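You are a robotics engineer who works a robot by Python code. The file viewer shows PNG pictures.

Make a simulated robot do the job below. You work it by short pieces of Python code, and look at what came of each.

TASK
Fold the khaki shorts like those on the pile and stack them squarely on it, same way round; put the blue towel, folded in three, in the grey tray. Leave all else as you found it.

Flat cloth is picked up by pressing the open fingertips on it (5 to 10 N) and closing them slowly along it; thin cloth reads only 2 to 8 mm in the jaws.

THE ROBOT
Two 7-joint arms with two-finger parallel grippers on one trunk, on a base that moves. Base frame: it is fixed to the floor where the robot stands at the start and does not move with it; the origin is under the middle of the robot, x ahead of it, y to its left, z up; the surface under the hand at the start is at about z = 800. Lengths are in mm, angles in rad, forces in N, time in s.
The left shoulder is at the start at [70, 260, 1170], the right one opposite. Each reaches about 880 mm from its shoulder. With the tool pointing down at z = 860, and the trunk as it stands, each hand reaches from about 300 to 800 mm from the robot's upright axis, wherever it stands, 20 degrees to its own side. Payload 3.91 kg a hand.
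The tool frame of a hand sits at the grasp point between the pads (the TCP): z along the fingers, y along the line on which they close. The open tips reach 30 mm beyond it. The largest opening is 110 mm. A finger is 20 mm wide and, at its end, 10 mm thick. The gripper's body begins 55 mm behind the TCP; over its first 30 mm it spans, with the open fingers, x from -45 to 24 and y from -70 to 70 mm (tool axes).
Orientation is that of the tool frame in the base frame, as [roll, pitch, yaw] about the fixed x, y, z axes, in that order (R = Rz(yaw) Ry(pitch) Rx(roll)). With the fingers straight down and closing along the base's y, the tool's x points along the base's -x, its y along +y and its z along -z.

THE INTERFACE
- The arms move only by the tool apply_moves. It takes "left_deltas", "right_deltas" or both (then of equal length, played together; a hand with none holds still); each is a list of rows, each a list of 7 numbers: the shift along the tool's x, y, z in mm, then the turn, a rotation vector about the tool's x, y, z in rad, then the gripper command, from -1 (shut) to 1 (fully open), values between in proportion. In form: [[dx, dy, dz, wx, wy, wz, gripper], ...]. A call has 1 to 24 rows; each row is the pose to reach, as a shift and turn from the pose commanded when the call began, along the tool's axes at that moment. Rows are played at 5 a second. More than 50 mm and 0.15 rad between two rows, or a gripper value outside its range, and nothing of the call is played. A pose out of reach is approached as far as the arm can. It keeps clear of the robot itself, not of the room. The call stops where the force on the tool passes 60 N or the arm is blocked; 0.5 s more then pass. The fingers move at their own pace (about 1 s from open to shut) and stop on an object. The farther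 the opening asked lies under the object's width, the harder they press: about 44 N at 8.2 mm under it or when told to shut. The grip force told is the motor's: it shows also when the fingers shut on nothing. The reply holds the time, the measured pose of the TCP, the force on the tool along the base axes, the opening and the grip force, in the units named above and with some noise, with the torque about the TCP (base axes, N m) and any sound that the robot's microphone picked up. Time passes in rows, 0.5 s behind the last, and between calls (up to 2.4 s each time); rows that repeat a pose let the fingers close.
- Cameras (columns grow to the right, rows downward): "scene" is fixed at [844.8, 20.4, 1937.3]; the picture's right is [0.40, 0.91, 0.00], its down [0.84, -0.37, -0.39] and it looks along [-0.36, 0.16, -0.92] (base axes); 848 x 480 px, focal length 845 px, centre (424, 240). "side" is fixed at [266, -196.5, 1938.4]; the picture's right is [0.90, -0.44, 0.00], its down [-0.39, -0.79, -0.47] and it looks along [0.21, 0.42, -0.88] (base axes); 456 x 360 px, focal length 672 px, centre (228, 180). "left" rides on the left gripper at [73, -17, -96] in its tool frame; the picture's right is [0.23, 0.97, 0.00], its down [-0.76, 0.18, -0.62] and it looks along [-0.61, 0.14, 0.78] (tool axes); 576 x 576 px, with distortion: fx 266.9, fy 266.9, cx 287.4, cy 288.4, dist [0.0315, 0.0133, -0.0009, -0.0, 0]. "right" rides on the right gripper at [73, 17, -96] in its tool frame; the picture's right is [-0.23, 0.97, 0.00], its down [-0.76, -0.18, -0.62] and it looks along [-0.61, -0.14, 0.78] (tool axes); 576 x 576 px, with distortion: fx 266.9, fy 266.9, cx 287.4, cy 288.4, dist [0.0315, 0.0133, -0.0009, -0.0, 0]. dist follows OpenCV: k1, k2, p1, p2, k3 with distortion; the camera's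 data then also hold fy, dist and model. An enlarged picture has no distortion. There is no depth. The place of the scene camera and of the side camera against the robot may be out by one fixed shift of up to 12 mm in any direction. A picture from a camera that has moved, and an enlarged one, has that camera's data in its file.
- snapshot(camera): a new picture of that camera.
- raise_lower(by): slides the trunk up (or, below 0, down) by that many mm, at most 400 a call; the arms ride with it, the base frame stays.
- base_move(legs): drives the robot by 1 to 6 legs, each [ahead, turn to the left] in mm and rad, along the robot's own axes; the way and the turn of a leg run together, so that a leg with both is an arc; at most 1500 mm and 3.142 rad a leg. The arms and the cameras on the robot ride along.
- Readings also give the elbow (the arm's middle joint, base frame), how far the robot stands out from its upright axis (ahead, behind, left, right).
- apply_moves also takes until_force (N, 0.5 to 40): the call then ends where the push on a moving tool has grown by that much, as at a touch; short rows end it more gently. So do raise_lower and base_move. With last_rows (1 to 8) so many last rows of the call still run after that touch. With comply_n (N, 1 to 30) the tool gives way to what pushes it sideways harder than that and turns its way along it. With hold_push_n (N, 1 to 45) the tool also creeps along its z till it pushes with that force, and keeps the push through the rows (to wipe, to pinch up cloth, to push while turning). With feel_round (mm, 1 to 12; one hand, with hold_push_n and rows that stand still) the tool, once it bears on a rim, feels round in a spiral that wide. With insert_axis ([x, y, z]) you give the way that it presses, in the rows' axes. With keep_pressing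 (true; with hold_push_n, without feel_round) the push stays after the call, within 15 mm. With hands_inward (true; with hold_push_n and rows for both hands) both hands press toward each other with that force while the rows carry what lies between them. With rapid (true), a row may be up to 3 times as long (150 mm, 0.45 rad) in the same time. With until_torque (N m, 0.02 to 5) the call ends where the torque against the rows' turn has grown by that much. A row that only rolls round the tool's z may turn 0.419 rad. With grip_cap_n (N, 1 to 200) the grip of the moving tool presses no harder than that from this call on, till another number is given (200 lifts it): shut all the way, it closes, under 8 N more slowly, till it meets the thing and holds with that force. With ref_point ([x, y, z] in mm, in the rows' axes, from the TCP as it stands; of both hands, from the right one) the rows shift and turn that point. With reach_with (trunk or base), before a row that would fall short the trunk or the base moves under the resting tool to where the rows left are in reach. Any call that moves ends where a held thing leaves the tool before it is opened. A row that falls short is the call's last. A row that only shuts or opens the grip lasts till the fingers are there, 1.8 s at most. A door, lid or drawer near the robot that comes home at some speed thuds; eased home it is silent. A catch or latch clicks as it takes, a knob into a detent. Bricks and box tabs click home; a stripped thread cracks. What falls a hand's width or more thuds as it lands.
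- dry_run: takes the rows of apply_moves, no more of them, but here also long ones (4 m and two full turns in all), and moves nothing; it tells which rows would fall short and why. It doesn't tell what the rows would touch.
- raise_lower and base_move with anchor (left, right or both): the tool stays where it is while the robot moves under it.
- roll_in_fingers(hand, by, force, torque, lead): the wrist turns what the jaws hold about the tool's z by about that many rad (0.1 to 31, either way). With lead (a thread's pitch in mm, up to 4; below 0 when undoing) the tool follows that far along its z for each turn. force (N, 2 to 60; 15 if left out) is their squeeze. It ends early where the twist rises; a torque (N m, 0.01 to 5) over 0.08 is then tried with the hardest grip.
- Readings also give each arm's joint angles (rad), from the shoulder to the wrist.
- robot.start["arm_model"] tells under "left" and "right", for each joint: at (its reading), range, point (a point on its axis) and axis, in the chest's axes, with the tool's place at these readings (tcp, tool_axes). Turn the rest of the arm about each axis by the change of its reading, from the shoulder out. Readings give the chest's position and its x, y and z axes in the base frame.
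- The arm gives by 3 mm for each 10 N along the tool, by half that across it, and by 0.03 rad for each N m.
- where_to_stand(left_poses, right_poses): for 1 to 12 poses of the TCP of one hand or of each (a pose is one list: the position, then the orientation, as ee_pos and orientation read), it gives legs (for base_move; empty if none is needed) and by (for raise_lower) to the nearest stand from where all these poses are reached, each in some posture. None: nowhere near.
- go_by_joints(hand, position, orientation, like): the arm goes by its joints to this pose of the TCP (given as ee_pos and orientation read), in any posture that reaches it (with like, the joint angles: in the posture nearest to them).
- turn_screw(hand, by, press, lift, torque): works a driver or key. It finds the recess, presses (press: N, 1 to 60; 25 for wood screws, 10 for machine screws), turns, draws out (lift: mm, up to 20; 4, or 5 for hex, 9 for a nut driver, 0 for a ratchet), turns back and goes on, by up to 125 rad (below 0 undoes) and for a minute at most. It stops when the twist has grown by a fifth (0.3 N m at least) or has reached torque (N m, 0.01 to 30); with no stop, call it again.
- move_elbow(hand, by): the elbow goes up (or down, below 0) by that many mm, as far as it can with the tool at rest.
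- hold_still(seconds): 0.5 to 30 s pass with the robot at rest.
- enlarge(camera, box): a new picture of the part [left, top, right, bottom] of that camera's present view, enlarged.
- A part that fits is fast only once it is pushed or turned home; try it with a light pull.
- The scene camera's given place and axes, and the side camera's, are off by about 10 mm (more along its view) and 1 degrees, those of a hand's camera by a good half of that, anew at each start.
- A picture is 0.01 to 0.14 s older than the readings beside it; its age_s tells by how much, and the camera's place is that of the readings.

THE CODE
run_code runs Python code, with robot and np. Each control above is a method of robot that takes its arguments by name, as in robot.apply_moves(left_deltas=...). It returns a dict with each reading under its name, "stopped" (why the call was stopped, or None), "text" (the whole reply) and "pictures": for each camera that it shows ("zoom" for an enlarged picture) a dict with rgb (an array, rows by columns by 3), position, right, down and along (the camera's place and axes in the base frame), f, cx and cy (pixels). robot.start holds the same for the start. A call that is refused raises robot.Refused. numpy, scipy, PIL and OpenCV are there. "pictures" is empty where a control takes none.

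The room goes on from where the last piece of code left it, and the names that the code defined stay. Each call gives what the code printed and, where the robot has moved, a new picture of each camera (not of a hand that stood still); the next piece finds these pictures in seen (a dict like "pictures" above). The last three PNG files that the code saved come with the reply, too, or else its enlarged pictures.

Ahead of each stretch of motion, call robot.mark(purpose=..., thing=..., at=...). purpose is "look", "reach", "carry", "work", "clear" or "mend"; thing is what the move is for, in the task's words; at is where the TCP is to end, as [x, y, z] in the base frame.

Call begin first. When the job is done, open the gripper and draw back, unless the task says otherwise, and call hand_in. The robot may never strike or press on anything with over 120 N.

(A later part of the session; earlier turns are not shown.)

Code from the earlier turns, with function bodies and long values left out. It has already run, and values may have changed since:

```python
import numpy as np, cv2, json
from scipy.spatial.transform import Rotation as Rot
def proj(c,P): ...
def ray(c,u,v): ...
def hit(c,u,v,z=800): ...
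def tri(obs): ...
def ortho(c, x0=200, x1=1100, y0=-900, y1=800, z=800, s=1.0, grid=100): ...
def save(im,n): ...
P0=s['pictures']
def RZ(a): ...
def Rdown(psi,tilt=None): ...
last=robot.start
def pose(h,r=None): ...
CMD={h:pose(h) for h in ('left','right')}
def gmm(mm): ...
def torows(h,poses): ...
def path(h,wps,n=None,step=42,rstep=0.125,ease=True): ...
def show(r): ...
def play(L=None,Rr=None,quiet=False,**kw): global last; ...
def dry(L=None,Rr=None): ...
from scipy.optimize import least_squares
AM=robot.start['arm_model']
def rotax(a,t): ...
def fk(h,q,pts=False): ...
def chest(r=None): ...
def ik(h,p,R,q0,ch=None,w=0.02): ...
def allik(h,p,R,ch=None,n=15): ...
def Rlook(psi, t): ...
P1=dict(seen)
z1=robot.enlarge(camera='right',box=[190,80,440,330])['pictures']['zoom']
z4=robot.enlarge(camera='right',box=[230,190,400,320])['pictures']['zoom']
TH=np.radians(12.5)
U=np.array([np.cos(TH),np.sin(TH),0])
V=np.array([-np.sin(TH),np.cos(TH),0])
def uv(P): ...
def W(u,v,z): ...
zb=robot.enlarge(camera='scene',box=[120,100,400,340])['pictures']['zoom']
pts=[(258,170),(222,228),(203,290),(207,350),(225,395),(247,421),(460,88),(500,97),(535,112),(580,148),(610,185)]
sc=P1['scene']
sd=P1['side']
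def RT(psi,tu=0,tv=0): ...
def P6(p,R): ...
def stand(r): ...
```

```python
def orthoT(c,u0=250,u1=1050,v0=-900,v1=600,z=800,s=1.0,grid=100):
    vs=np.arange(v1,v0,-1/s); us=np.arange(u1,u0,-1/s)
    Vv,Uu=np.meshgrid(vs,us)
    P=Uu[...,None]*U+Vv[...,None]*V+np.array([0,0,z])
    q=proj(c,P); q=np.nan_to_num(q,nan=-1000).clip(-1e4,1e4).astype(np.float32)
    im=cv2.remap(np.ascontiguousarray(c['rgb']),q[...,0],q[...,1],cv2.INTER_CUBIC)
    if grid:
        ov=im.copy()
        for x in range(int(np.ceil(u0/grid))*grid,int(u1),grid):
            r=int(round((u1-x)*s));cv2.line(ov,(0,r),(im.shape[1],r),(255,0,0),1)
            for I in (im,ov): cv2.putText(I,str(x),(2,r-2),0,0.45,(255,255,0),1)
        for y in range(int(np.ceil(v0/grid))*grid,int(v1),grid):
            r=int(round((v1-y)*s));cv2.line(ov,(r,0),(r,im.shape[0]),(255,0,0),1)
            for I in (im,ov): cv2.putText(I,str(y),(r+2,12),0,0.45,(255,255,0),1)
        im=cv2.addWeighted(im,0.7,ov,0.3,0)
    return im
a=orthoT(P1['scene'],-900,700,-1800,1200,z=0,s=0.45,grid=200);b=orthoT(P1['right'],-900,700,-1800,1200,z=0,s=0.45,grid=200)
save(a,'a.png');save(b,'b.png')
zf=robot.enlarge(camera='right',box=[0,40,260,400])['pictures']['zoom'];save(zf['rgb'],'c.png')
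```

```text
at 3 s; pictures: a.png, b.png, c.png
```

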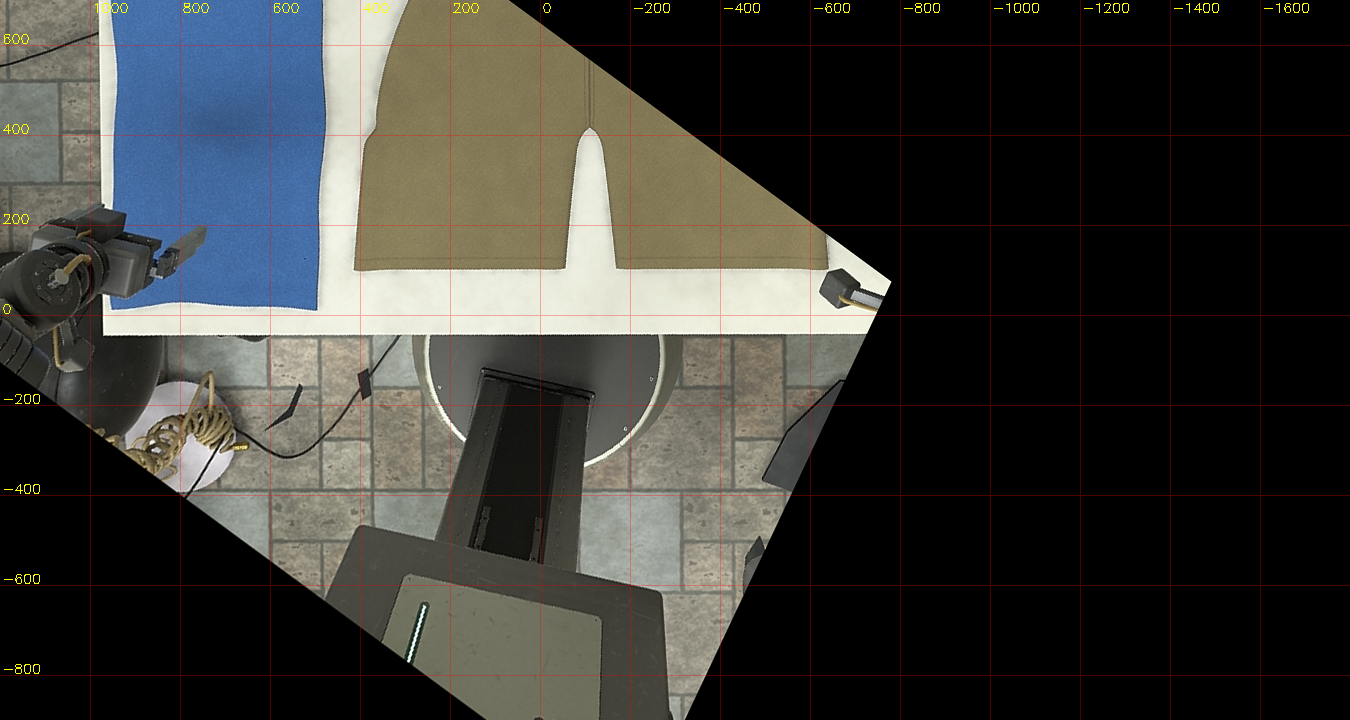

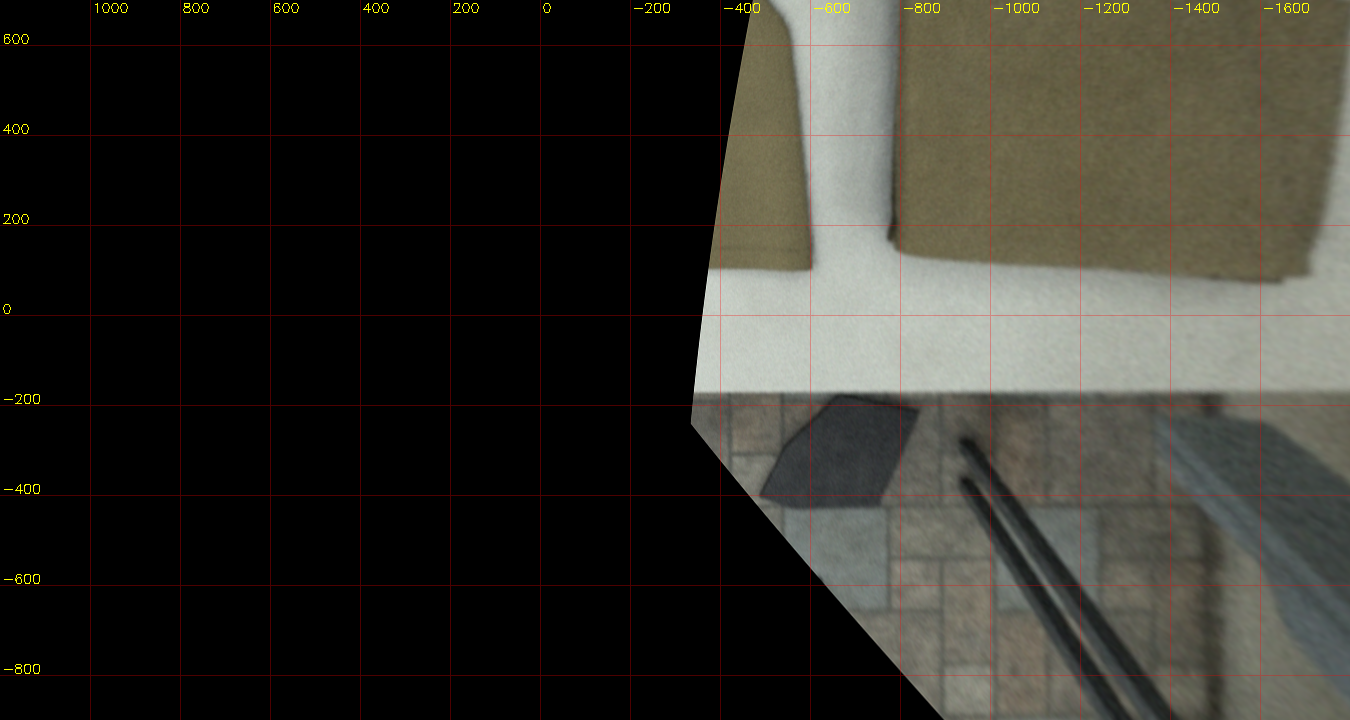

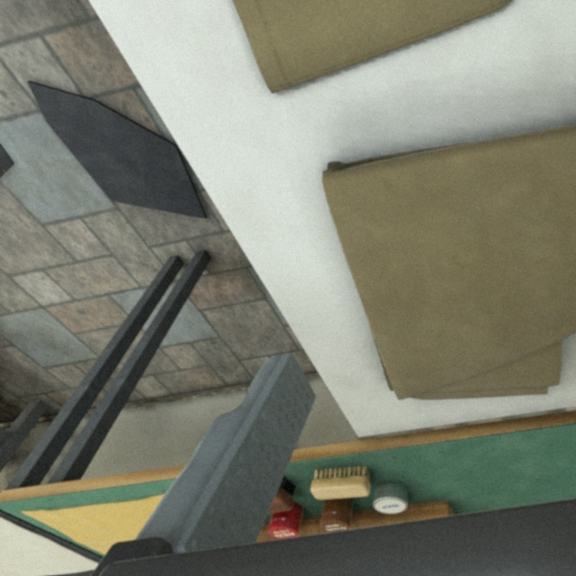

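```python
import time
def chS(u0,v0,hd,z): return (W(u0,v0,z),RZ(TH+np.radians(hd)))
def segd(a,b,c,d):
    t=np.linspace(0,1,9)[:,None];A=a+(b-a)*t;B=c+(d-c)*t
    return np.linalg.norm(A[:,None]-B[None],axis=2).min()
def caps(h,q):
    P,Q,J,A=fk(h,q,True)
    cam=P+Q@np.array([80,0,-96])
    return [(J[1],J[3],58),(J[3],J[4],50),(J[4],J[5],45),(J[5],P-Q[:,2]*80,48),(P-Q[:,2]*75-Q[:,1]*45,P-Q[:,2]*75+Q[:,1]*45,35),(cam,cam,30)]
def chestd(cs):
    lo=np.array([-130,-175,-220]);hi=np.array([140,175,150]);m=1e9
    for a,b,r in cs[1:]:
        t=np.linspace(0,1,7)[:,None];A=a+(b-a)*t
        m=min(m,np.linalg.norm(np.maximum(np.maximum(lo-A,A-hi),0),axis=1).min()-r)
    return m
def armd(c1,c2): return min(segd(a,b,c,d)-r-s for a,b,r in c1 for c,d,s in c2)
SEED={'right':np.array([1.9,0.6,-2.0,1.6,-1.0,0.1,0.0]),'left':np.array([1.9,0.6,-2.0,1.6,-1.0,0.1,0.0])}
for h,sg in (('left',1),('right',-1)):
  for p,psi in (([700,sg*100,830],np.pi),([700,sg*100,830],0),([320,sg*-50,830],np.pi),([500,sg*300,830],np.pi)):
    print(h,p,psi)
    for o in allik(h,p,Rdown(psi),n=20): print('   ',o[0],round(o[2],2),o[3],round(chestd(caps(h,o[0]))))
```

```text
left [700, 100, 830] 3.141592653589793
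    [ 1.18 -0.15 -0.07  0.38 -0.8  -1.56 -2.18] 0.25 [ 427.17  201.49 1054.27] 238
    [ 1.15 -0.3  -0.14  0.41  0.78 -1.58  2.69] 0.1 [ 410.7   142.3  1049.64] 220
left [700, 100, 830] 0
    [ 1.15 -0.15 -0.05  0.43 -0.76 -1.59  0.93] 0.25 [ 424.21  199.98 1046.19] 235
left [320, -50, 830] 3.141592653589793
    [ 1.69 -0.27 -1.97  1.97 -1.13 -0.06  0.63] 0.13 [ 426.31  131.83 1198.75] 132
left [500, 300, 830] 3.141592653589793
    [ 1.71  0.68 -2.08  1.83 -1.13 -0.   -0.45] 0.33 [ 381.05  475.91 1196.24] 318
    [ 1.88 -0.35  2.43  1.86  0.78  0.09  0.16] 0.05 [ 421.59  147.43 1258.56] 231
right [700, -100, 830] 3.141592653589793
    [ 1.18 -0.15 -0.07  0.38 -0.8  -1.56 -2.18] 0.25 [ 427.19 -201.74 1054.13] 238
    [ 1.15 -0.31 -0.14  0.41  0.78 -1.58  2.7 ] 0.1 [ 410.72 -142.7  1049.59] 220
right [700, -100, 830] 0
    [ 1.15 -0.16 -0.05  0.43 -0.76 -1.59  0.93] 0.25 [ 424.22 -200.28 1046.02] 235
right [320, 50, 830] 3.141592653589793
    [ 1.69 -0.27 -1.97  1.96 -1.13 -0.06  0.63] 0.13 [ 426.19 -131.99 1198.63] 132
right [500, -300, 830] 3.141592653589793
    [ 1.71  0.68 -2.08  1.83 -1.13 -0.   -0.45] 0.33 [ 381.49 -476.13 1196.21] 318
    [ 1.89 -0.36  2.43  1.86  0.78  0.09  0.16] 0.05 [ 421.44 -147.79 1258.83] 231
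at 3 s; pictures: none, as the robot has not moved
```

```python
def ik2(h,p,R,ch,q0=None,free7=True):
    # joint 7 wraps freely (checked afterwards)
    c,C=ch;pl=C.T@(np.asarray(p)-c);Rl=C.T@R
    rg=np.array(AM[h]['range']).copy();rg[6]=[-9,9];rg[:6,0]+=0.03;rg[:6,1]-=0.03
    mid=rg.mean(1);half=(rg[:,1]-rg[:,0])/2
    def f(q):
        P,Q=fk(h,q);return np.r_[(P-pl)/100,Rot.from_matrix(Q@Rl.T).as_rotvec()*3,0.03*((q-mid)/half)**3]
    q0=np.array([1.8,0.3,-2.3,1.2,-0.8,0.5,0]) if q0 is None else q0
    s=least_squares(f,np.clip(q0,rg[:,0]+1e-3,rg[:,1]-1e-3),bounds=(rg[:,0],rg[:,1]),max_nfev=40,ftol=1e-4)
    P,Q=fk(h,s.x)
    return s.x,np.linalg.norm(P-pl)+100*Rot.from_matrix(Q@Rl.T).magnitude()
t0=time.time()
for cz in (1170,1100,1030):
  ch=(np.array([0,0,cz]),np.eye(3))
  for y in (-500,-260,-100,50,200):
    out=[]
    for tl in (0,0.35):
      ok=[x for x in range(200,900,20) if ik2('right',[x,y,830],Rdown(np.pi,tilt=[0,-tl,0]),ch)[1]<2]
      out.append((min(ok),max(ok)) if ok else None)
    print(cz,y,out)
print(time.time()-t0)
```

```text
1170 -500 [(200, 660), (200, 740)]
1170 -260 [(320, 700), (380, 780)]
1170 -100 [(260, 680), (320, 760)]
1170 50 [(240, 600), (360, 680)]
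1170 200 [None, None]
1100 -500 [(320, 660), (280, 760)]
1100 -260 [(360, 700), (420, 800)]
1100 -100 [(300, 680), (360, 760)]
1100 50 [(240, 600), (340, 680)]
1100 200 [None, None]
1030 -500 [(380, 640), (400, 740)]
1030 -260 [(360, 700), (440, 800)]
1030 -100 [(320, 680), (380, 760)]
1030 50 [(220, 600), (320, 680)]
1030 200 [None, None]
32.378050327301025
at 3 s; pictures: none, as the robot has not moved
```

```python
ims=[]
for h,boxes in (('right',([150,245,230,325],[375,200,455,280])),('left',([140,200,220,280],[370,245,450,325]))):
    row=[]
    p,R=pose(h)
    for b in boxes:
        z=robot.enlarge(camera=h,box=b)['pictures']['zoom'];im=z['rgb'].copy()
        for sy in (-1,1):
            for x in (-10,10):
                for y in (55,65):
                    q=proj(z,p+R@np.array([x,sy*y,30.]))
                    if np.isfinite(q).all(): cv2.circle(im,tuple(int(a) for a in q),4,(255,0,0),-1)
        row.append(im)
    ims.append(np.hstack(row))
save(ims[0],'a.png');save(ims[1],'b.png')
```

```text
at 3 s; pictures: a.png, b.png
```

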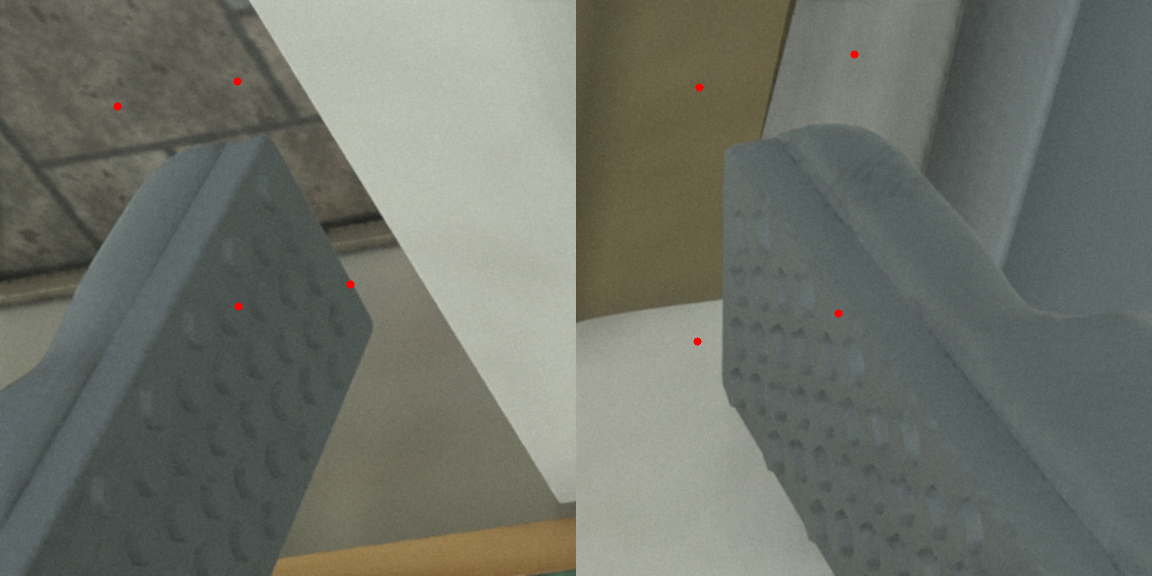

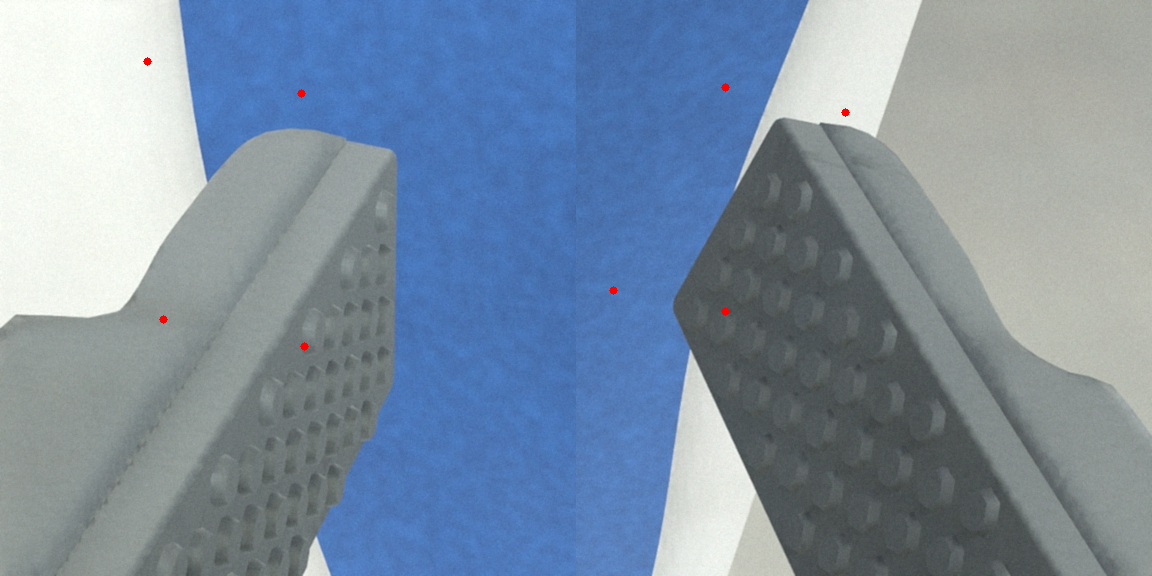

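```python
def crops(items,half=20,sc_=6,cols=6):
    tiles=[]
    for c,(x,y),lab in items:
        M=np.array([[sc_,0,-(x-half)*sc_],[0,sc_,-(y-half)*sc_]],float)
        t=cv2.warpAffine(np.ascontiguousarray(c['rgb']),M,(2*half*sc_,2*half*sc_),flags=cv2.INTER_CUBIC)
        m=half*sc_
        for a,b in (((m-14,m),(m-5,m)),((m+5,m),(m+14,m)),((m,m-14),(m,m-5)),((m,m+5),(m,m+14))): cv2.line(t,a,b,(255,0,0),1)
        cv2.putText(t,lab,(3,14),0,0.45,(255,255,0),1);cv2.rectangle(t,(0,0),(2*m-1,2*m-1),(0,0,0),1);tiles.append(t)
    while len(tiles)%cols: tiles.append(np.zeros_like(tiles[0]))
    return np.vstack([np.hstack(tiles[i:i+cols]) for i in range(0,len(tiles),cols)])
R0c=P0['right'];L0c=P0['left'];R1c=P1['right']
obs=[(sc,(438,201),'hemLO'),(sd,(150,261),'hemLO'),(sc,(283,305),'hemLI'),(R0c,(251,104),'hemLI'),(sc,(243,333),'hemRI'),(R0c,(190,142),'hemRI'),
(sc,(63,452),'hemRO'),(R0c,(1,255),'hemRO'),(R1c,(174,99),'hemRO'),(sc,(336,426),'crotch'),(sd,(346,331),'crotch'),(R0c,(303,275),'crotch'),
(sc,(443,159),'twNR'),(sd,(109,257),'twNR'),(sc,(649,406),'twFR'),(sd,(309,123),'twFR'),(L0c,(208,350),'twFR'),(sc,(789,295),'twFL'),(sd,(225,39),'twFL'),(L0c,(369,356),'twFL'),
(sc,(577,72),'twNL'),(sd,(32,155),'twNL'),(sc,(570,55),'tabNL'),(sd,(13,161),'tabNL'),(sc,(500,306),'notch'),(sd,(243,213),'notch'),(L0c,(116,234),'notch'),(sd,(387,162),'wL'),(sc,(562,160),'ltip'),(sd,(149,138),'ltip')]
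save(crops(obs,half=16,sc_=7),'a.png')
print(z['right'],z['along'],seen['left']['along'] if 'left' in seen else None,L0c['along'])
```

```text
[-0.23  0.97  0.  ] [ 0.61  0.14 -0.78] [ 0.61  0.14 -0.78] [ 0.61  0.14 -0.78]
at 3 s; pictures: a.png
```

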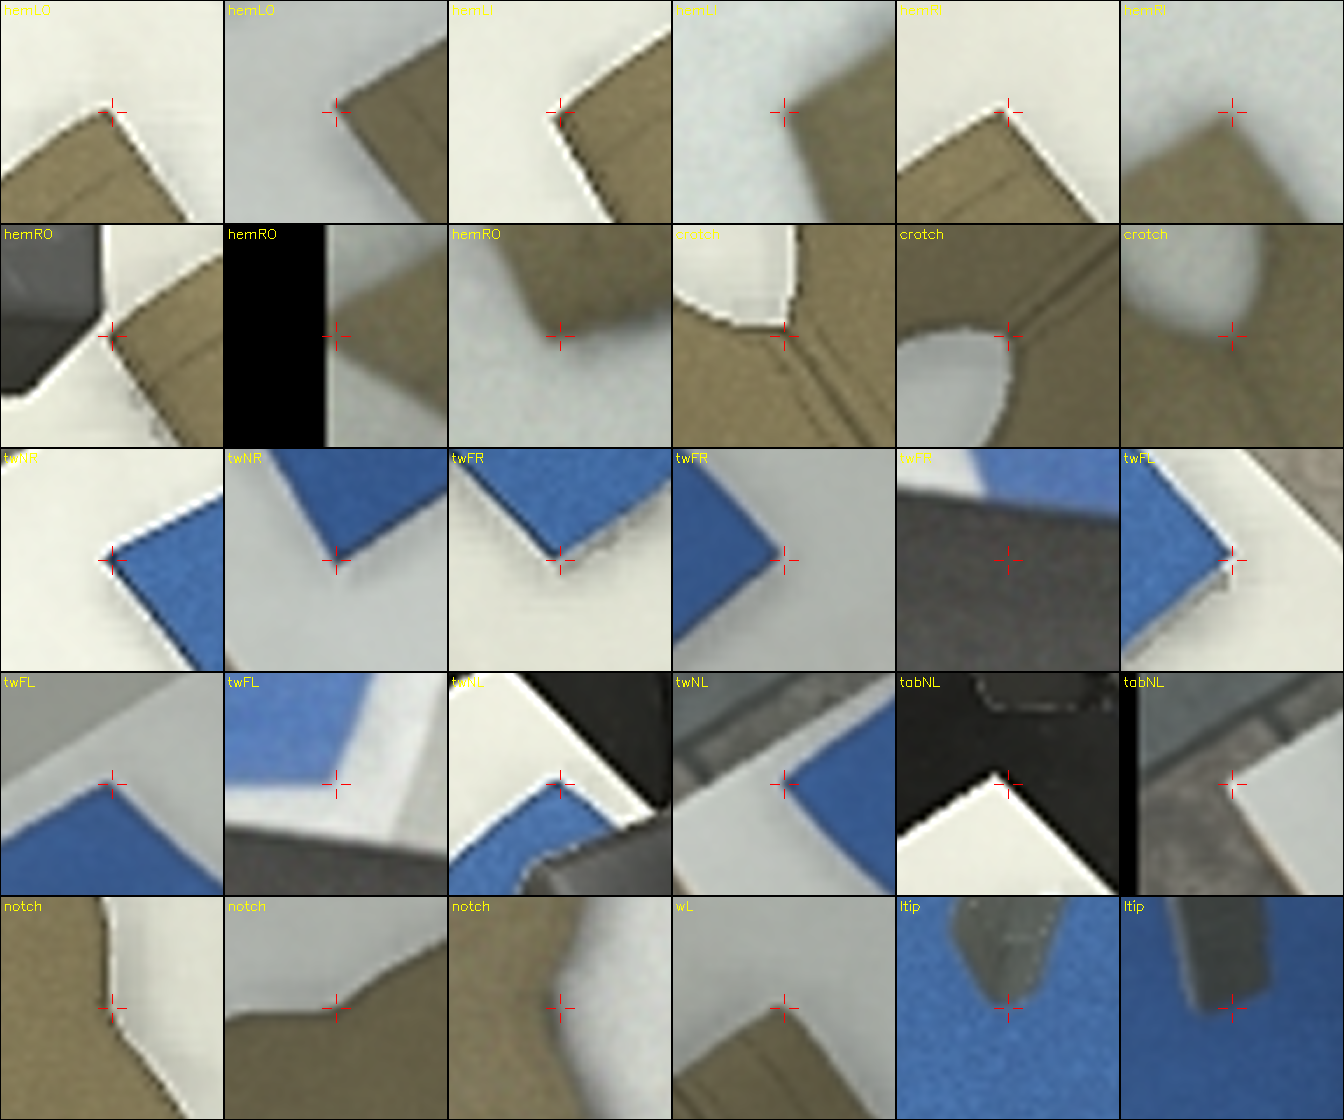

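```python
NAMES=['scene','side','left','right']
CAL={n:np.zeros(6) for n in NAMES}
def fix(c,name,x=None):
    x=CAL[name] if x is None else x
    A=np.array([c['right'],c['down'],c['along']],float).T
    u_,s_,vt=np.linalg.svd(A);A=u_@vt
    B=A@Rot.from_rotvec(x[3:]).as_matrix()
    d=dict(c);d['position']=np.array(c['position'])+A@x[:3];d['right'],d['down'],d['along']=B.T
    return d
# (name, picture, pixel, label, sigma px)
OB=[('scene',sc,(437.3,200.5),'hemLO',.7),('side',sd,(149.5,260.2),'hemLO',.7),('scene',sc,(282.3,305.5),'hemLI',.7),('right',R0c,(251,104),'hemLI',1),('scene',sc,(242.3,333),'hemRI',.7),('right',R0c,(189.5,142),'hemRI',1),
('scene',sc,(63,452),'hemRO',.7),('right',R0c,(-2,254),'hemRO',2),('right',R1c,(173,99.5),'hemRO',1),('scene',sc,(336,424.7),'crotch',.7),('side',sd,(346,331),'crotch',.7),('right',R0c,(303,275),'crotch',1),
('scene',sc,(442.3,158.5),'twNR',.7),('side',sd,(109,257.3),'twNR',.7),('scene',sc,(648.5,405.7),'twFR',.7),('side',sd,(308.7,122.5),'twFR',.7),('scene',sc,(788.7,294.5),'twFL',.7),('side',sd,(224.7,38.7),'twFL',.7),('left',L0c,(368.3,356),'twFL',1),
('scene',sc,(576.7,71.5),'twNL',.7),('side',sd,(32,154.5),'twNL',.7),('scene',sc,(568.5,53.7),'tabNL',.7),('side',sd,(12,161),'tabNL',.7),('scene',sc,(499.5,306.5),'notch',1.2),('side',sd,(242.5,213),'notch',1.2),('left',L0c,(114.5,233),'notch',2),('side',sd,(387,161.5),'wL',.7)]
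KN=[]
pl,Rl_=pose('left',robot.start)
KN+= [('scene',sc,(561.5,159),pl+Rl_@np.array([-5,-59,30]),2.0),('side',sd,(149,137),pl+Rl_@np.array([0,-60,30]),2.0)]
for h,boxes,px in (('right',([150,245,230,325],[375,200,455,280]),(((268,138),(374,327)),((150,148),(147,385)))),('left',([140,200,220,280],[370,245,450,325]),(((397,151),(394,385)),((202,118),(96,306))))):
    p,R=pose(h)
    for b,sy,q in zip(boxes,(-1,1),px):
        z=robot.enlarge(camera=h,box=b)['pictures']['zoom']
        for x,qq in zip((9.5,-9.5),q): KN.append((h,z,qq,p+R@np.array([x,sy*55,29.7]),8))
ZP={'tabNL':(800,3)}
def BA(verbose=True):
    labs=sorted({o[3] for o in OB})
    x0=np.r_[np.concatenate([CAL[n] for n in NAMES]),np.concatenate([hit(*[(o[1],*o[2]) for o in OB if o[3]==l][0],805) for l in labs])]
    def f(x):
        X={n:x[6*i:6*i+6] for i,n in enumerate(NAMES)};Pt=dict(zip(labs,x[24:].reshape(-1,3)));r=[]
        for n in NAMES:
            s=(10,0.015) if n in('scene','side') else (4,0.008)
            r+=list(X[n][:3]/s[0])+list(X[n][3:]/s[1])
        for n,c,q,l,s in OB: r+=list((proj(fix(c,n,X[n]),Pt[l])-q)/s)
        for n,c,q,P,s in KN: r+=list((proj(fix(c,n,X[n]),P)-q)/s)
        for l in labs:
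            z0,s=ZP.get(l,(805,3));r.append((Pt[l][2]-z0)/s)
        return np.array(r)
    s=least_squares(f,x0,x_scale='jac')
    for i,n in enumerate(NAMES): CAL[n]=s.x[6*i:6*i+6]
    Pt=dict(zip(labs,s.x[24:].reshape(-1,3)))
    if verbose:
        print('cost',s.cost,len(s.fun)-len(s.x))
        for n in NAMES: print(n,CAL[n][:3],np.degrees(CAL[n][3:]))
        for l in labs: print(l,uv(Pt[l]),round(Pt[l][2],1),[tuple(np.round(proj(fix(c,n),Pt[l])-q,1).tolist()) for n,c,q,l2,s_ in OB if l2==l])
        print([tuple(np.round(proj(fix(c,n),P)-q,1).tolist()) for n,c,q,P,s_ in KN])
    return Pt
Pt=BA()
ims=[orthoT(fix(c,n),z=805,s=0.9) for c,n in ((sc,'scene'),(sd,'side'),(R1c,'right'))]
m=ims[0].copy()
for i in ims[1:]:
    k=m.sum(2)<140;k&=(m[...,1]<5);m[k]=i[k]
save(m,'a.png');save(ims[1],'b.png')
```

```text
cost 12.790971415422542 50
scene [  5.51  -8.5  -24.61] [0.97 0.17 0.01]
side [-5.46 -5.32 -5.59] [ 0.32 -0.3  -0.19]
left [-5.12 -2.09 -3.55] [-0.03 -0.16  0.33]
right [-0.49 -2.59 -0.75] [ 0.36 -0.54  0.03]
crotch [ 572.58 -113.11] 802.6 [(-0.1, -0.2), (-0.0, 0.1), (0.4, 0.5)]
hemLI [384.79 -79.71] 805.9 [(-0.1, 0.2), (0.1, -0.2)]
hemLO [381.44 203.37] 805.3 [(0.1, 0.0), (-0.0, 0.1)]
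hemRI [ 384.8  -147.63] 803.7 [(0.0, -0.2), (-0.1, 0.2)]
hemRO [ 385.51 -430.56] 804.0 [(-0.1, 0.3), (-1.2, 0.1), (-0.2, -0.5)]
notch [573.07 173.77] 804.4 [(0.6, 0.4), (-0.6, -0.1), (-1.2, -0.3)]
tabNL [289.81 545.59] 800.1 [(0.0, -0.0), (0.0, 0.0)]
twFL [808.06 524.78] 805.1 [(-0.1, 0.0), (0.2, 0.2), (0.5, 0.2)]
twFR [807.51 248.92] 804.1 [(-0.2, 0.0), (-0.0, -0.3)]
twNL [327.65 530.12] 805.6 [(0.1, 0.0), (-0.0, 0.2)]
twNR [326.98 253.84] 805.0 [(0.0, -0.0), (0.1, 0.1)]
wL [866.13  84.11] 805.0 [(-0.0, 0.0)]
[(1.8, -2.9), (-0.2, -2.4), (2.7, -0.4), (1.7, -0.5), (-2.5, 0.1), (-1.3, -0.0), (0.4, -1.0), (-0.0, -4.4), (-0.8, 2.9), (-1.6, 2.2)]
at 3 s; pictures: a.png, b.png
```

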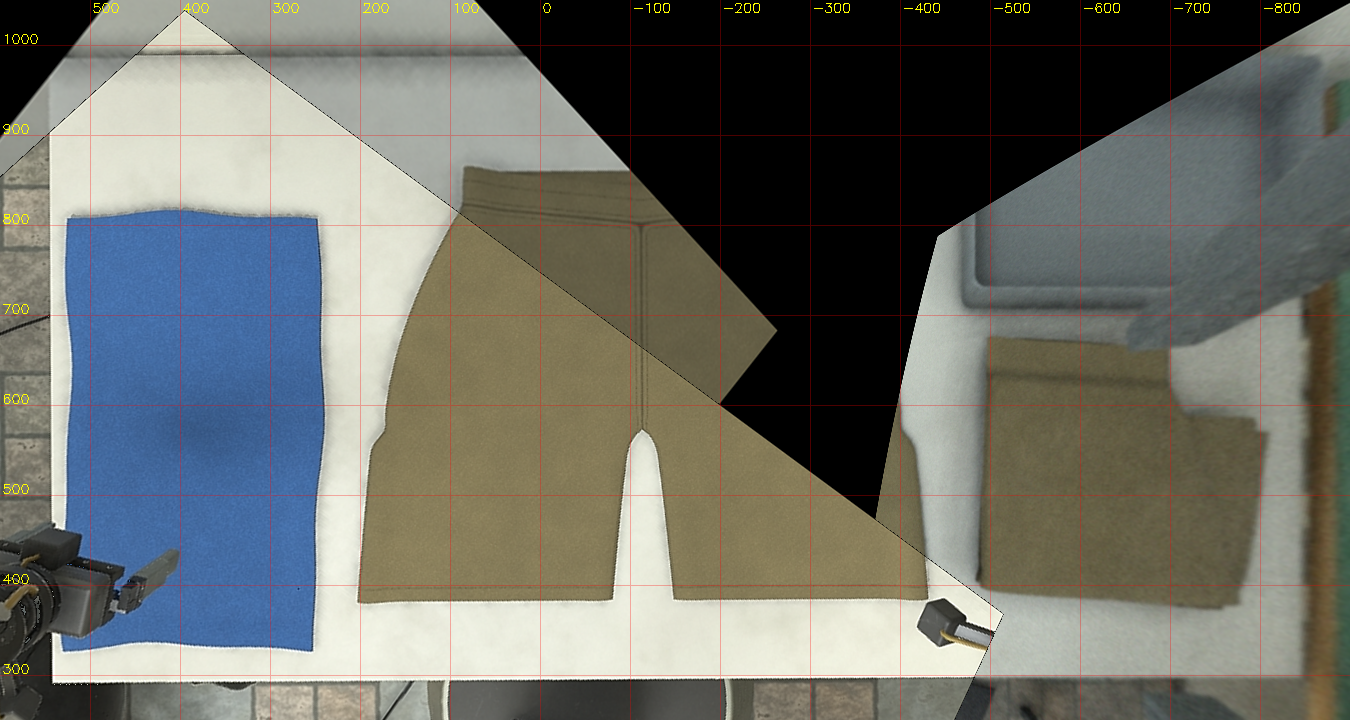

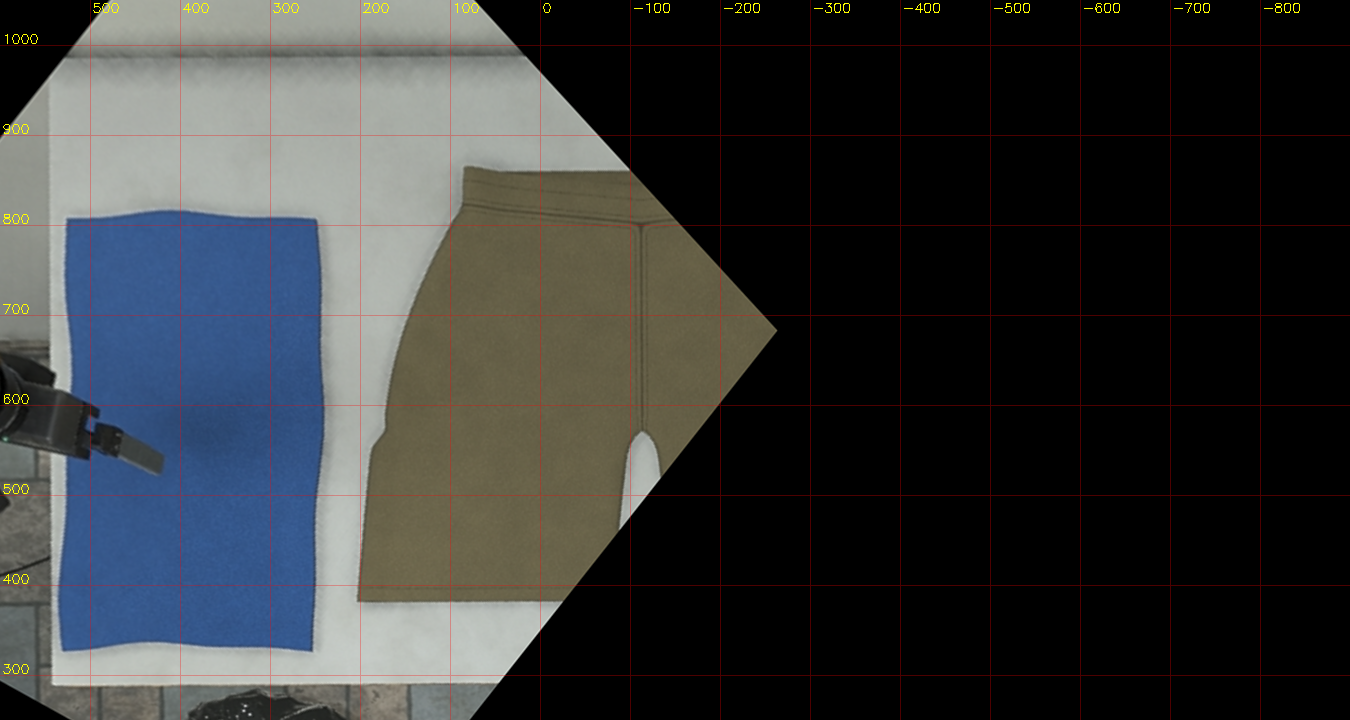

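```python
def chk(st,L=None,Rr=None,cz=1170,lab=''):
    ch=chS(*st,cz);o=lab+' ';cs={}
    for h,X in (('left',L),('right',Rr)):
        if X is None: continue
        q,e=ik2(h,X[0],X[1],ch);cs[h]=caps(h,q)
        o+=f"{h[0]} {np.round(ch[1].T@(X[0]-ch[0]))[:2]} e={e:.1f} q={q} cd={chestd(cs[h]):.0f} | "
    if len(cs)==2: o+=f"aa={armd(cs['left'],cs['right']):.0f}"
    print(o)
pi=np.pi
chk((140,0,22),None,(W(402,168,830),RT(pi)),lab='near grasp')
chk((140,0,22),None,(W(402,168,930),RT(pi)),lab='near hover')
chk((140,0,22),None,(W(410,155,900),RT(pi+.3)),lab='near lift')
chk((140,0,-17),(W(846,51,830),RT(pi)),(W(449,-44,900),RT(pi-.38)),lab='far grasp')
chk((140,0,-17),(W(846,51,930),RT(pi)),(W(449,-44,900),RT(pi-.38)),lab='far hover')
chk((140,0,-17),(W(846,0,935),RT(pi,0.2)),(W(440,-60,1020),RT(pi)),lab='lift')
chk((140,0,-37),(W(846,-200,930),RT(pi,0.25)),(W(410,-250,1000),RT(pi)),lab='mid')
chk((140,0,-37),(W(846,-262,840),RT(pi,0.25)),(W(406,-378,840),RT(pi)),lab='end')
chk((140,0,-37),(W(846,-262,840),RT(pi,0.25,0.4)),(W(406,-378,840),RT(pi,0,0.4)),lab='end tilt')
chk((140,0,-37),(W(846,-320,840),RT(pi,0.35)),(W(406,-440,840),RT(pi)),lab='wipe')
chk((140,0,-42),(W(846,-320,840),RT(pi,0.35)),(W(406,-440,840),RT(pi)),lab='wipe')
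```

```text
near grasp r [306.  58.] e=0.1 q=[ 1.68 -0.31 -1.97  1.97 -1.13 -0.06  1.06] cd=118 | 
near hover r [306.  58.] e=0.0 q=[ 1.98 -0.27 -1.84  2.08 -1.05  0.17  1.15] cd=107 | 
near lift r [308.  43.] e=0.0 q=[ 1.9  -0.25 -1.89  2.1  -1.07  0.08  0.83] cd=114 | 
far grasp l [660. 255.] e=0.0 q=[ 1.62  0.25 -2.13  0.92 -1.14  0.36 -0.54] cd=290 | r [308.  48.] e=0.0 q=[ 1.9  -0.26 -1.89  2.08 -1.07  0.09  0.83] cd=113 | aa=148
far hover l [660. 255.] e=0.0 q=[ 1.84  0.26 -2.24  1.06 -1.16  0.52 -0.46] cd=283 | r [308.  48.] e=0.0 q=[ 1.9  -0.26 -1.89  2.08 -1.07  0.09  0.83] cd=113 | aa=154
lift l [675. 206.] e=0.0 q=[ 1.84  0.24 -2.13  1.19 -1.14  0.23 -0.29] cd=279 | r [304.  30.] e=0.0 q=[ 2.22 -0.13 -1.74  2.17 -0.99  0.38  0.5 ] cd=94 | aa=157
mid l [684. 265.] e=0.0 q=[ 1.83  0.28 -2.17  1.14 -1.18  0.19 -0.05] cd=286 | r [366. -37.] e=0.0 q=[ 2.15  0.06 -1.88  2.19 -1.02  0.32 -0.09] cd=155 | aa=213
end l [722. 216.] e=0.1 q=[ 1.56  0.04 -2.09  0.6  -1.17  0.18 -0.27] cd=267 | r [ 440. -142.] e=0.0 q=[ 1.74  0.3  -2.09  2.02 -1.08 -0.04 -0.55] cd=240 | aa=262
end tilt l [722. 216.] e=47.7 q=[ 1.51 -0.2  -2.54  0.36 -1.34  0.47 -0.31] cd=245 | r [ 440. -142.] e=0.0 q=[ 1.58  0.54 -1.91  1.88 -1.    0.22 -0.87] cd=258 | aa=204
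wipe l [756. 169.] e=6.9 q=[ 1.51 -0.2  -2.54  0.32 -1.    0.5  -0.09] cd=244 | r [ 477. -191.] e=0.0 q=[ 1.74  0.43 -2.1   1.92 -1.09 -0.   -0.76] cd=277 | aa=215
wipe l [739. 235.] e=0.2 q=[ 1.53 -0.   -2.12  0.48 -1.16  0.12 -0.24] cd=263 | r [ 492. -149.] e=0.0 q=[ 1.74  0.31 -2.09  1.82 -1.08  0.04 -0.82] cd=281 | aa=243
at 3 s; pictures: none, as the robot has not moved
```

```python
def sync():
    for h in ('left','right'): CMD[h]=pose(h)
def where():
    x,y,h=last['robot x, y, heading'];return (*uv([x,y]),np.degrees(h-TH))
def drive(legs,**kw):
    global last
    last=robot.base_move(legs=[[float(a),float(b)] for a,b in legs],**kw);sync();show(last);print('stand',np.round(where(),1),last['chest position'],last['stands out']);return last
pL=np.array([600,290,1000.]);RL=Rdown(pi+np.radians(15))
q,e=ik2('left',pL,RL,chest());print(q,e)
robot.mark(purpose='reach',thing='khaki shorts',at=[600,290,1000])
last=robot.go_by_joints(hand='left',position=pL.tolist(),orientation=Rot.from_matrix(RL).as_euler('xyz').tolist(),like=q.tolist());sync();show(last);print(last['left_joint angles'],last['left_elbow'])
Lv=robot.snapshot(camera='left')['pictures']['left']
if not last['stopped']:
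    robot.mark(purpose='reach',thing='khaki shorts',at=W(402,168,830).tolist())
    t0=last['clock'];drive([[118,0],[42,np.radians(38.5)]]);print(last['text'])
save(Lv['rgb'],'a.png')
```

```text
[ 2.08  0.44 -2.26  1.45 -1.17  0.5  -0.36] 0.021619700820061916
t 8.5 stopped: None
left: p=[ 600.6  290.8 1000.3] o=[3.14 0.   0.26] F=[0.0, -0.5, 0.1] open=110.0 gf=0.1
right: p=[ 589.7 -330.1 1099.6] o=[3.14 0.2  1.84] F=[0.1, -0.3, -0.1] open=110.0 gf=0.0
[2.053, 0.456, -2.211, 1.436, -1.216, 0.48, -0.384] [389.0, 404.0, 1316.0]
t 11.9 stopped: None
left: p=[449.1 612.6 999.6] o=[-3.14  0.    0.93] F=[0.1, 0.2, -0.3] open=110.0 gf=0.1
right: p=[ 823.6  118.2 1099.7] o=[3.14 0.2  2.5 ] F=[0.0, 0.0, -0.3] open=110.0 gf=0.1
stand [155.7 -24.   25.7] [155.7, 14.4, 1170.1] [690.0, 280.0, 490.0, 460.0]
clock: 11.9
left_ee_pos: [449.1, 612.6, 999.6]
left_orientation: [-3.142, 0.002, 0.927]
left_ft_force: [0.1, 0.2, -0.3]
left_ft_torque: [-0.04, 0.0, 0.01]
left_opening: 110.0
left_grasp_force: 0.1
left_joint angles: [2.051, 0.456, -2.21, 1.438, -1.218, 0.478, -0.38]
left_elbow: [213.0, 572.0, 1316.0]
right_ee_pos: [823.6, 118.2, 1099.7]
right_orientation: [3.142, 0.199, 2.505]
right_ft_force: [0.0, 0.0, -0.3]
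right_ft_torque: [0.01, -0.01, 0.0]
right_opening: 110.0
right_grasp_force: 0.1
right_joint angles: [2.311, 0.37, -2.409, 1.466, -1.281, 0.569, -2.536]
right_elbow: [665.0, -67.0, 1396.0]
trunk travel left (down, up): [-680.0, 260.0]
robot x, y, heading: [157.2, 10.3, 0.666]
stands out: [690.0, 280.0, 490.0, 460.0]
chest position: [155.7, 14.4, 1170.1]
chest axes: [[0.7871, 0.6168, -0.0003], [-0.6168, 0.7871, -0.0007], [-0.0002, 0.0007, 1.0]]
at 12 s; pictures: scene, right, left, side, a.png
```

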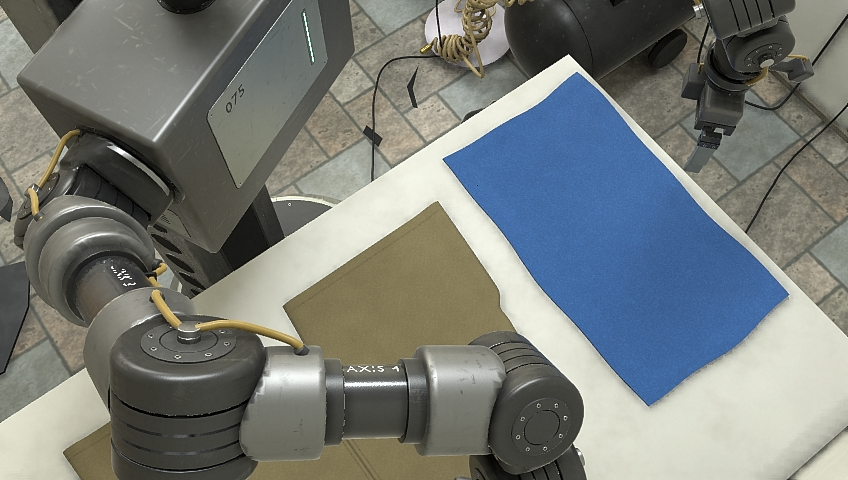

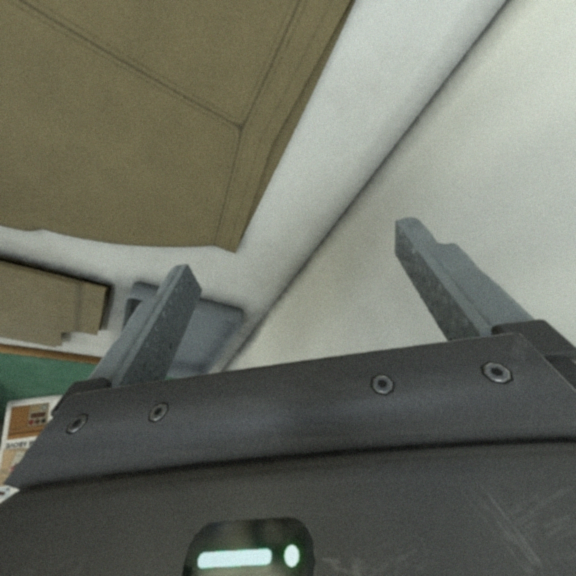

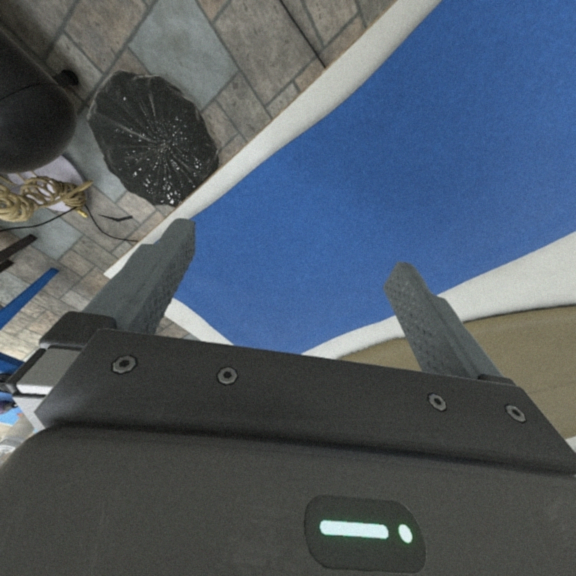

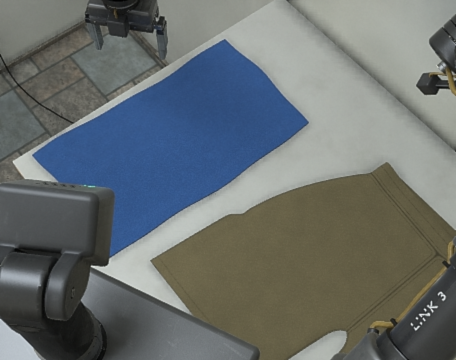

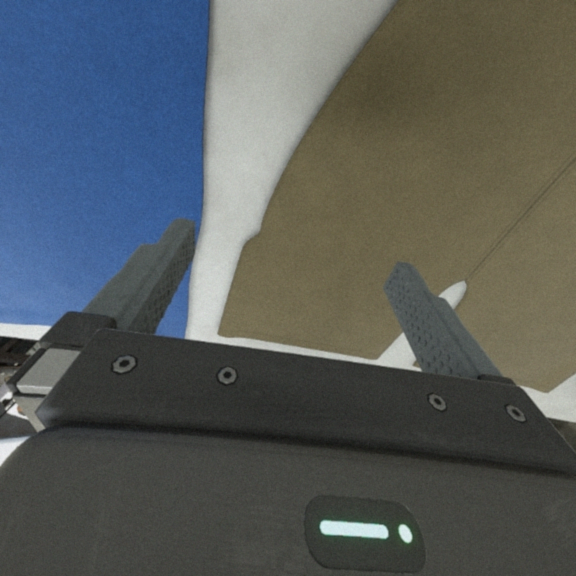

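```python
P2=dict(seen)
y1=robot.enlarge(camera='right',box=[0,235,135,370])['pictures']['zoom']
y2=robot.enlarge(camera='right',box=[115,260,255,400])['pictures']['zoom']
save(np.hstack([y1['rgb'],y2['rgb']]),'a.png')
save(np.hstack([orthoT(fix(P2['right'],'right'),z=805,v0=-900,v1=100,s=0.8),orthoT(fix(P2['left'],'left'),-300,700,100,1100,z=250,s=0.64)]),'b.png')
```

```text
at 12 s; pictures: a.png, b.png
```

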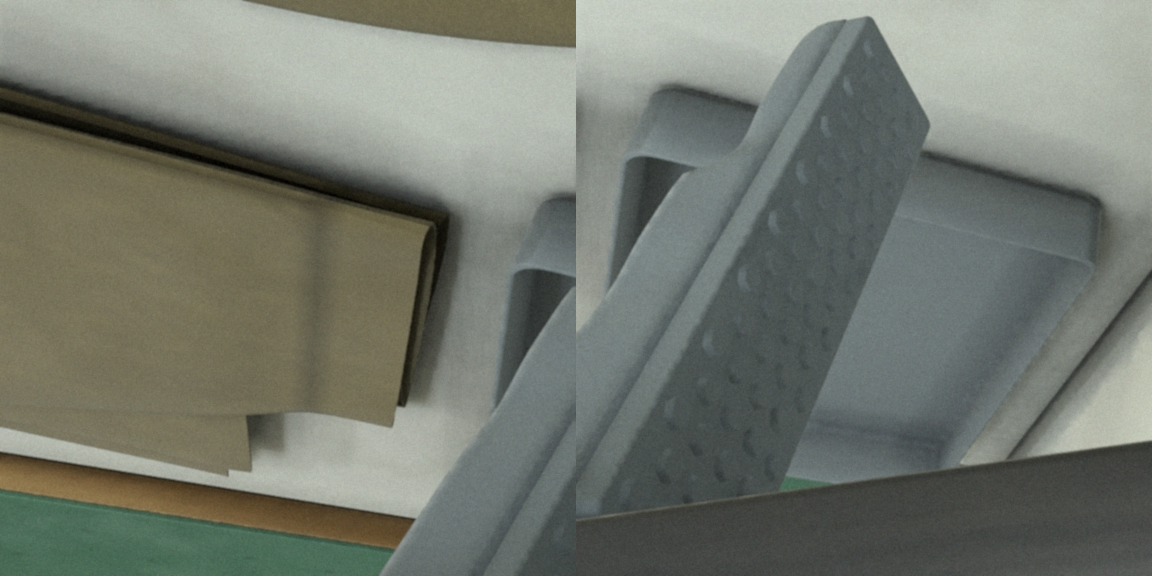

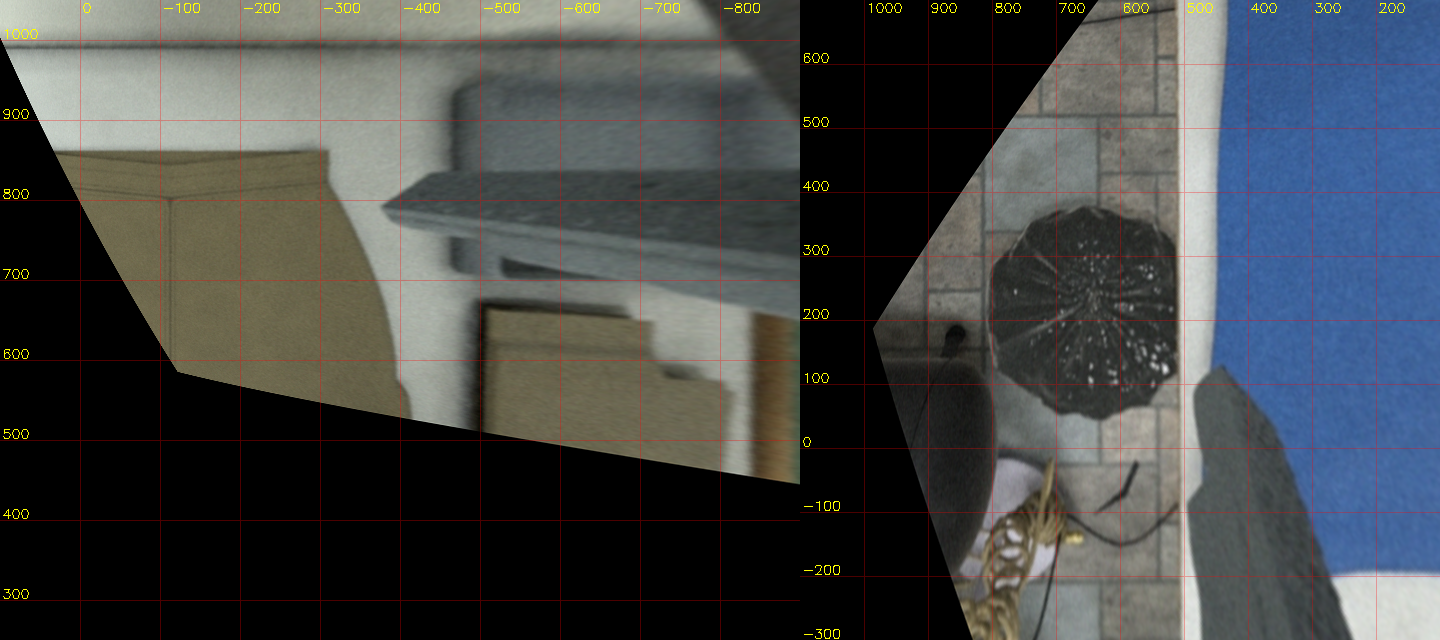

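```python
for lab,a,b in (('wTL',(y1,424,226),(z1,541,70)),('hemA',(y1,251,471),(z4,409,381)),('hemB',(y1,229,476),(z4,386,401)),('trayNL',(y2,52,155),(R1c,483,86))):
    P,e=tri([(fix(o[0],'right'),o[1],o[2]) for o in (a,b)]);print(lab,uv(P),P[2],e)
pp=path('right',[(W(520,130,990),RT(pi+0.3),gmm(70)),(W(403,168,875),RT(pi),gmm(44))])
t=dry(Rr=pp);print(len(pp),t)
if 'short' not in t:
    robot.mark(purpose='reach',thing='khaki shorts',at=W(403,168,832).tolist())
    r=play(Rr=pp);print(r['right_joint angles'],r['right_elbow'])
```

```text
wTL [ 668.46 -490.44] 821.6900934907005 [array([1.2, 1.8]), array([-1.5, -1.1])]
hemA [ 582.88 -777.95] 818.921389916275 [array([0.4, 0.8]), array([-0.6, -0.6])]
hemB [ 569.29 -797.21] 815.6676994033398 [array([0.5, 0.9]), array([-0.8, -0.7])]
trayNL [ 711.05 -475.54] 841.7731888965677 [array([0.7, 1.2]), array([-0.5, -0.4])]
23 every row is in reach
t 16.9 stopped: None
left: p=[449.4 612.1 999.9] o=[-3.14  0.    0.93] F=[0.2, 0.0, 0.2] open=110.0 gf=0.0
right: p=[357.  251.4 874.6] o=[ 3.14 -0.    0.22] F=[-0.2, 0.1, 0.1] open=43.6 gf=0.1
[1.799, -0.305, -1.888, 2.014, -1.136, 0.038, 1.171] [555.0, 177.0, 1240.0]
at 17 s; pictures: scene, right, side
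```

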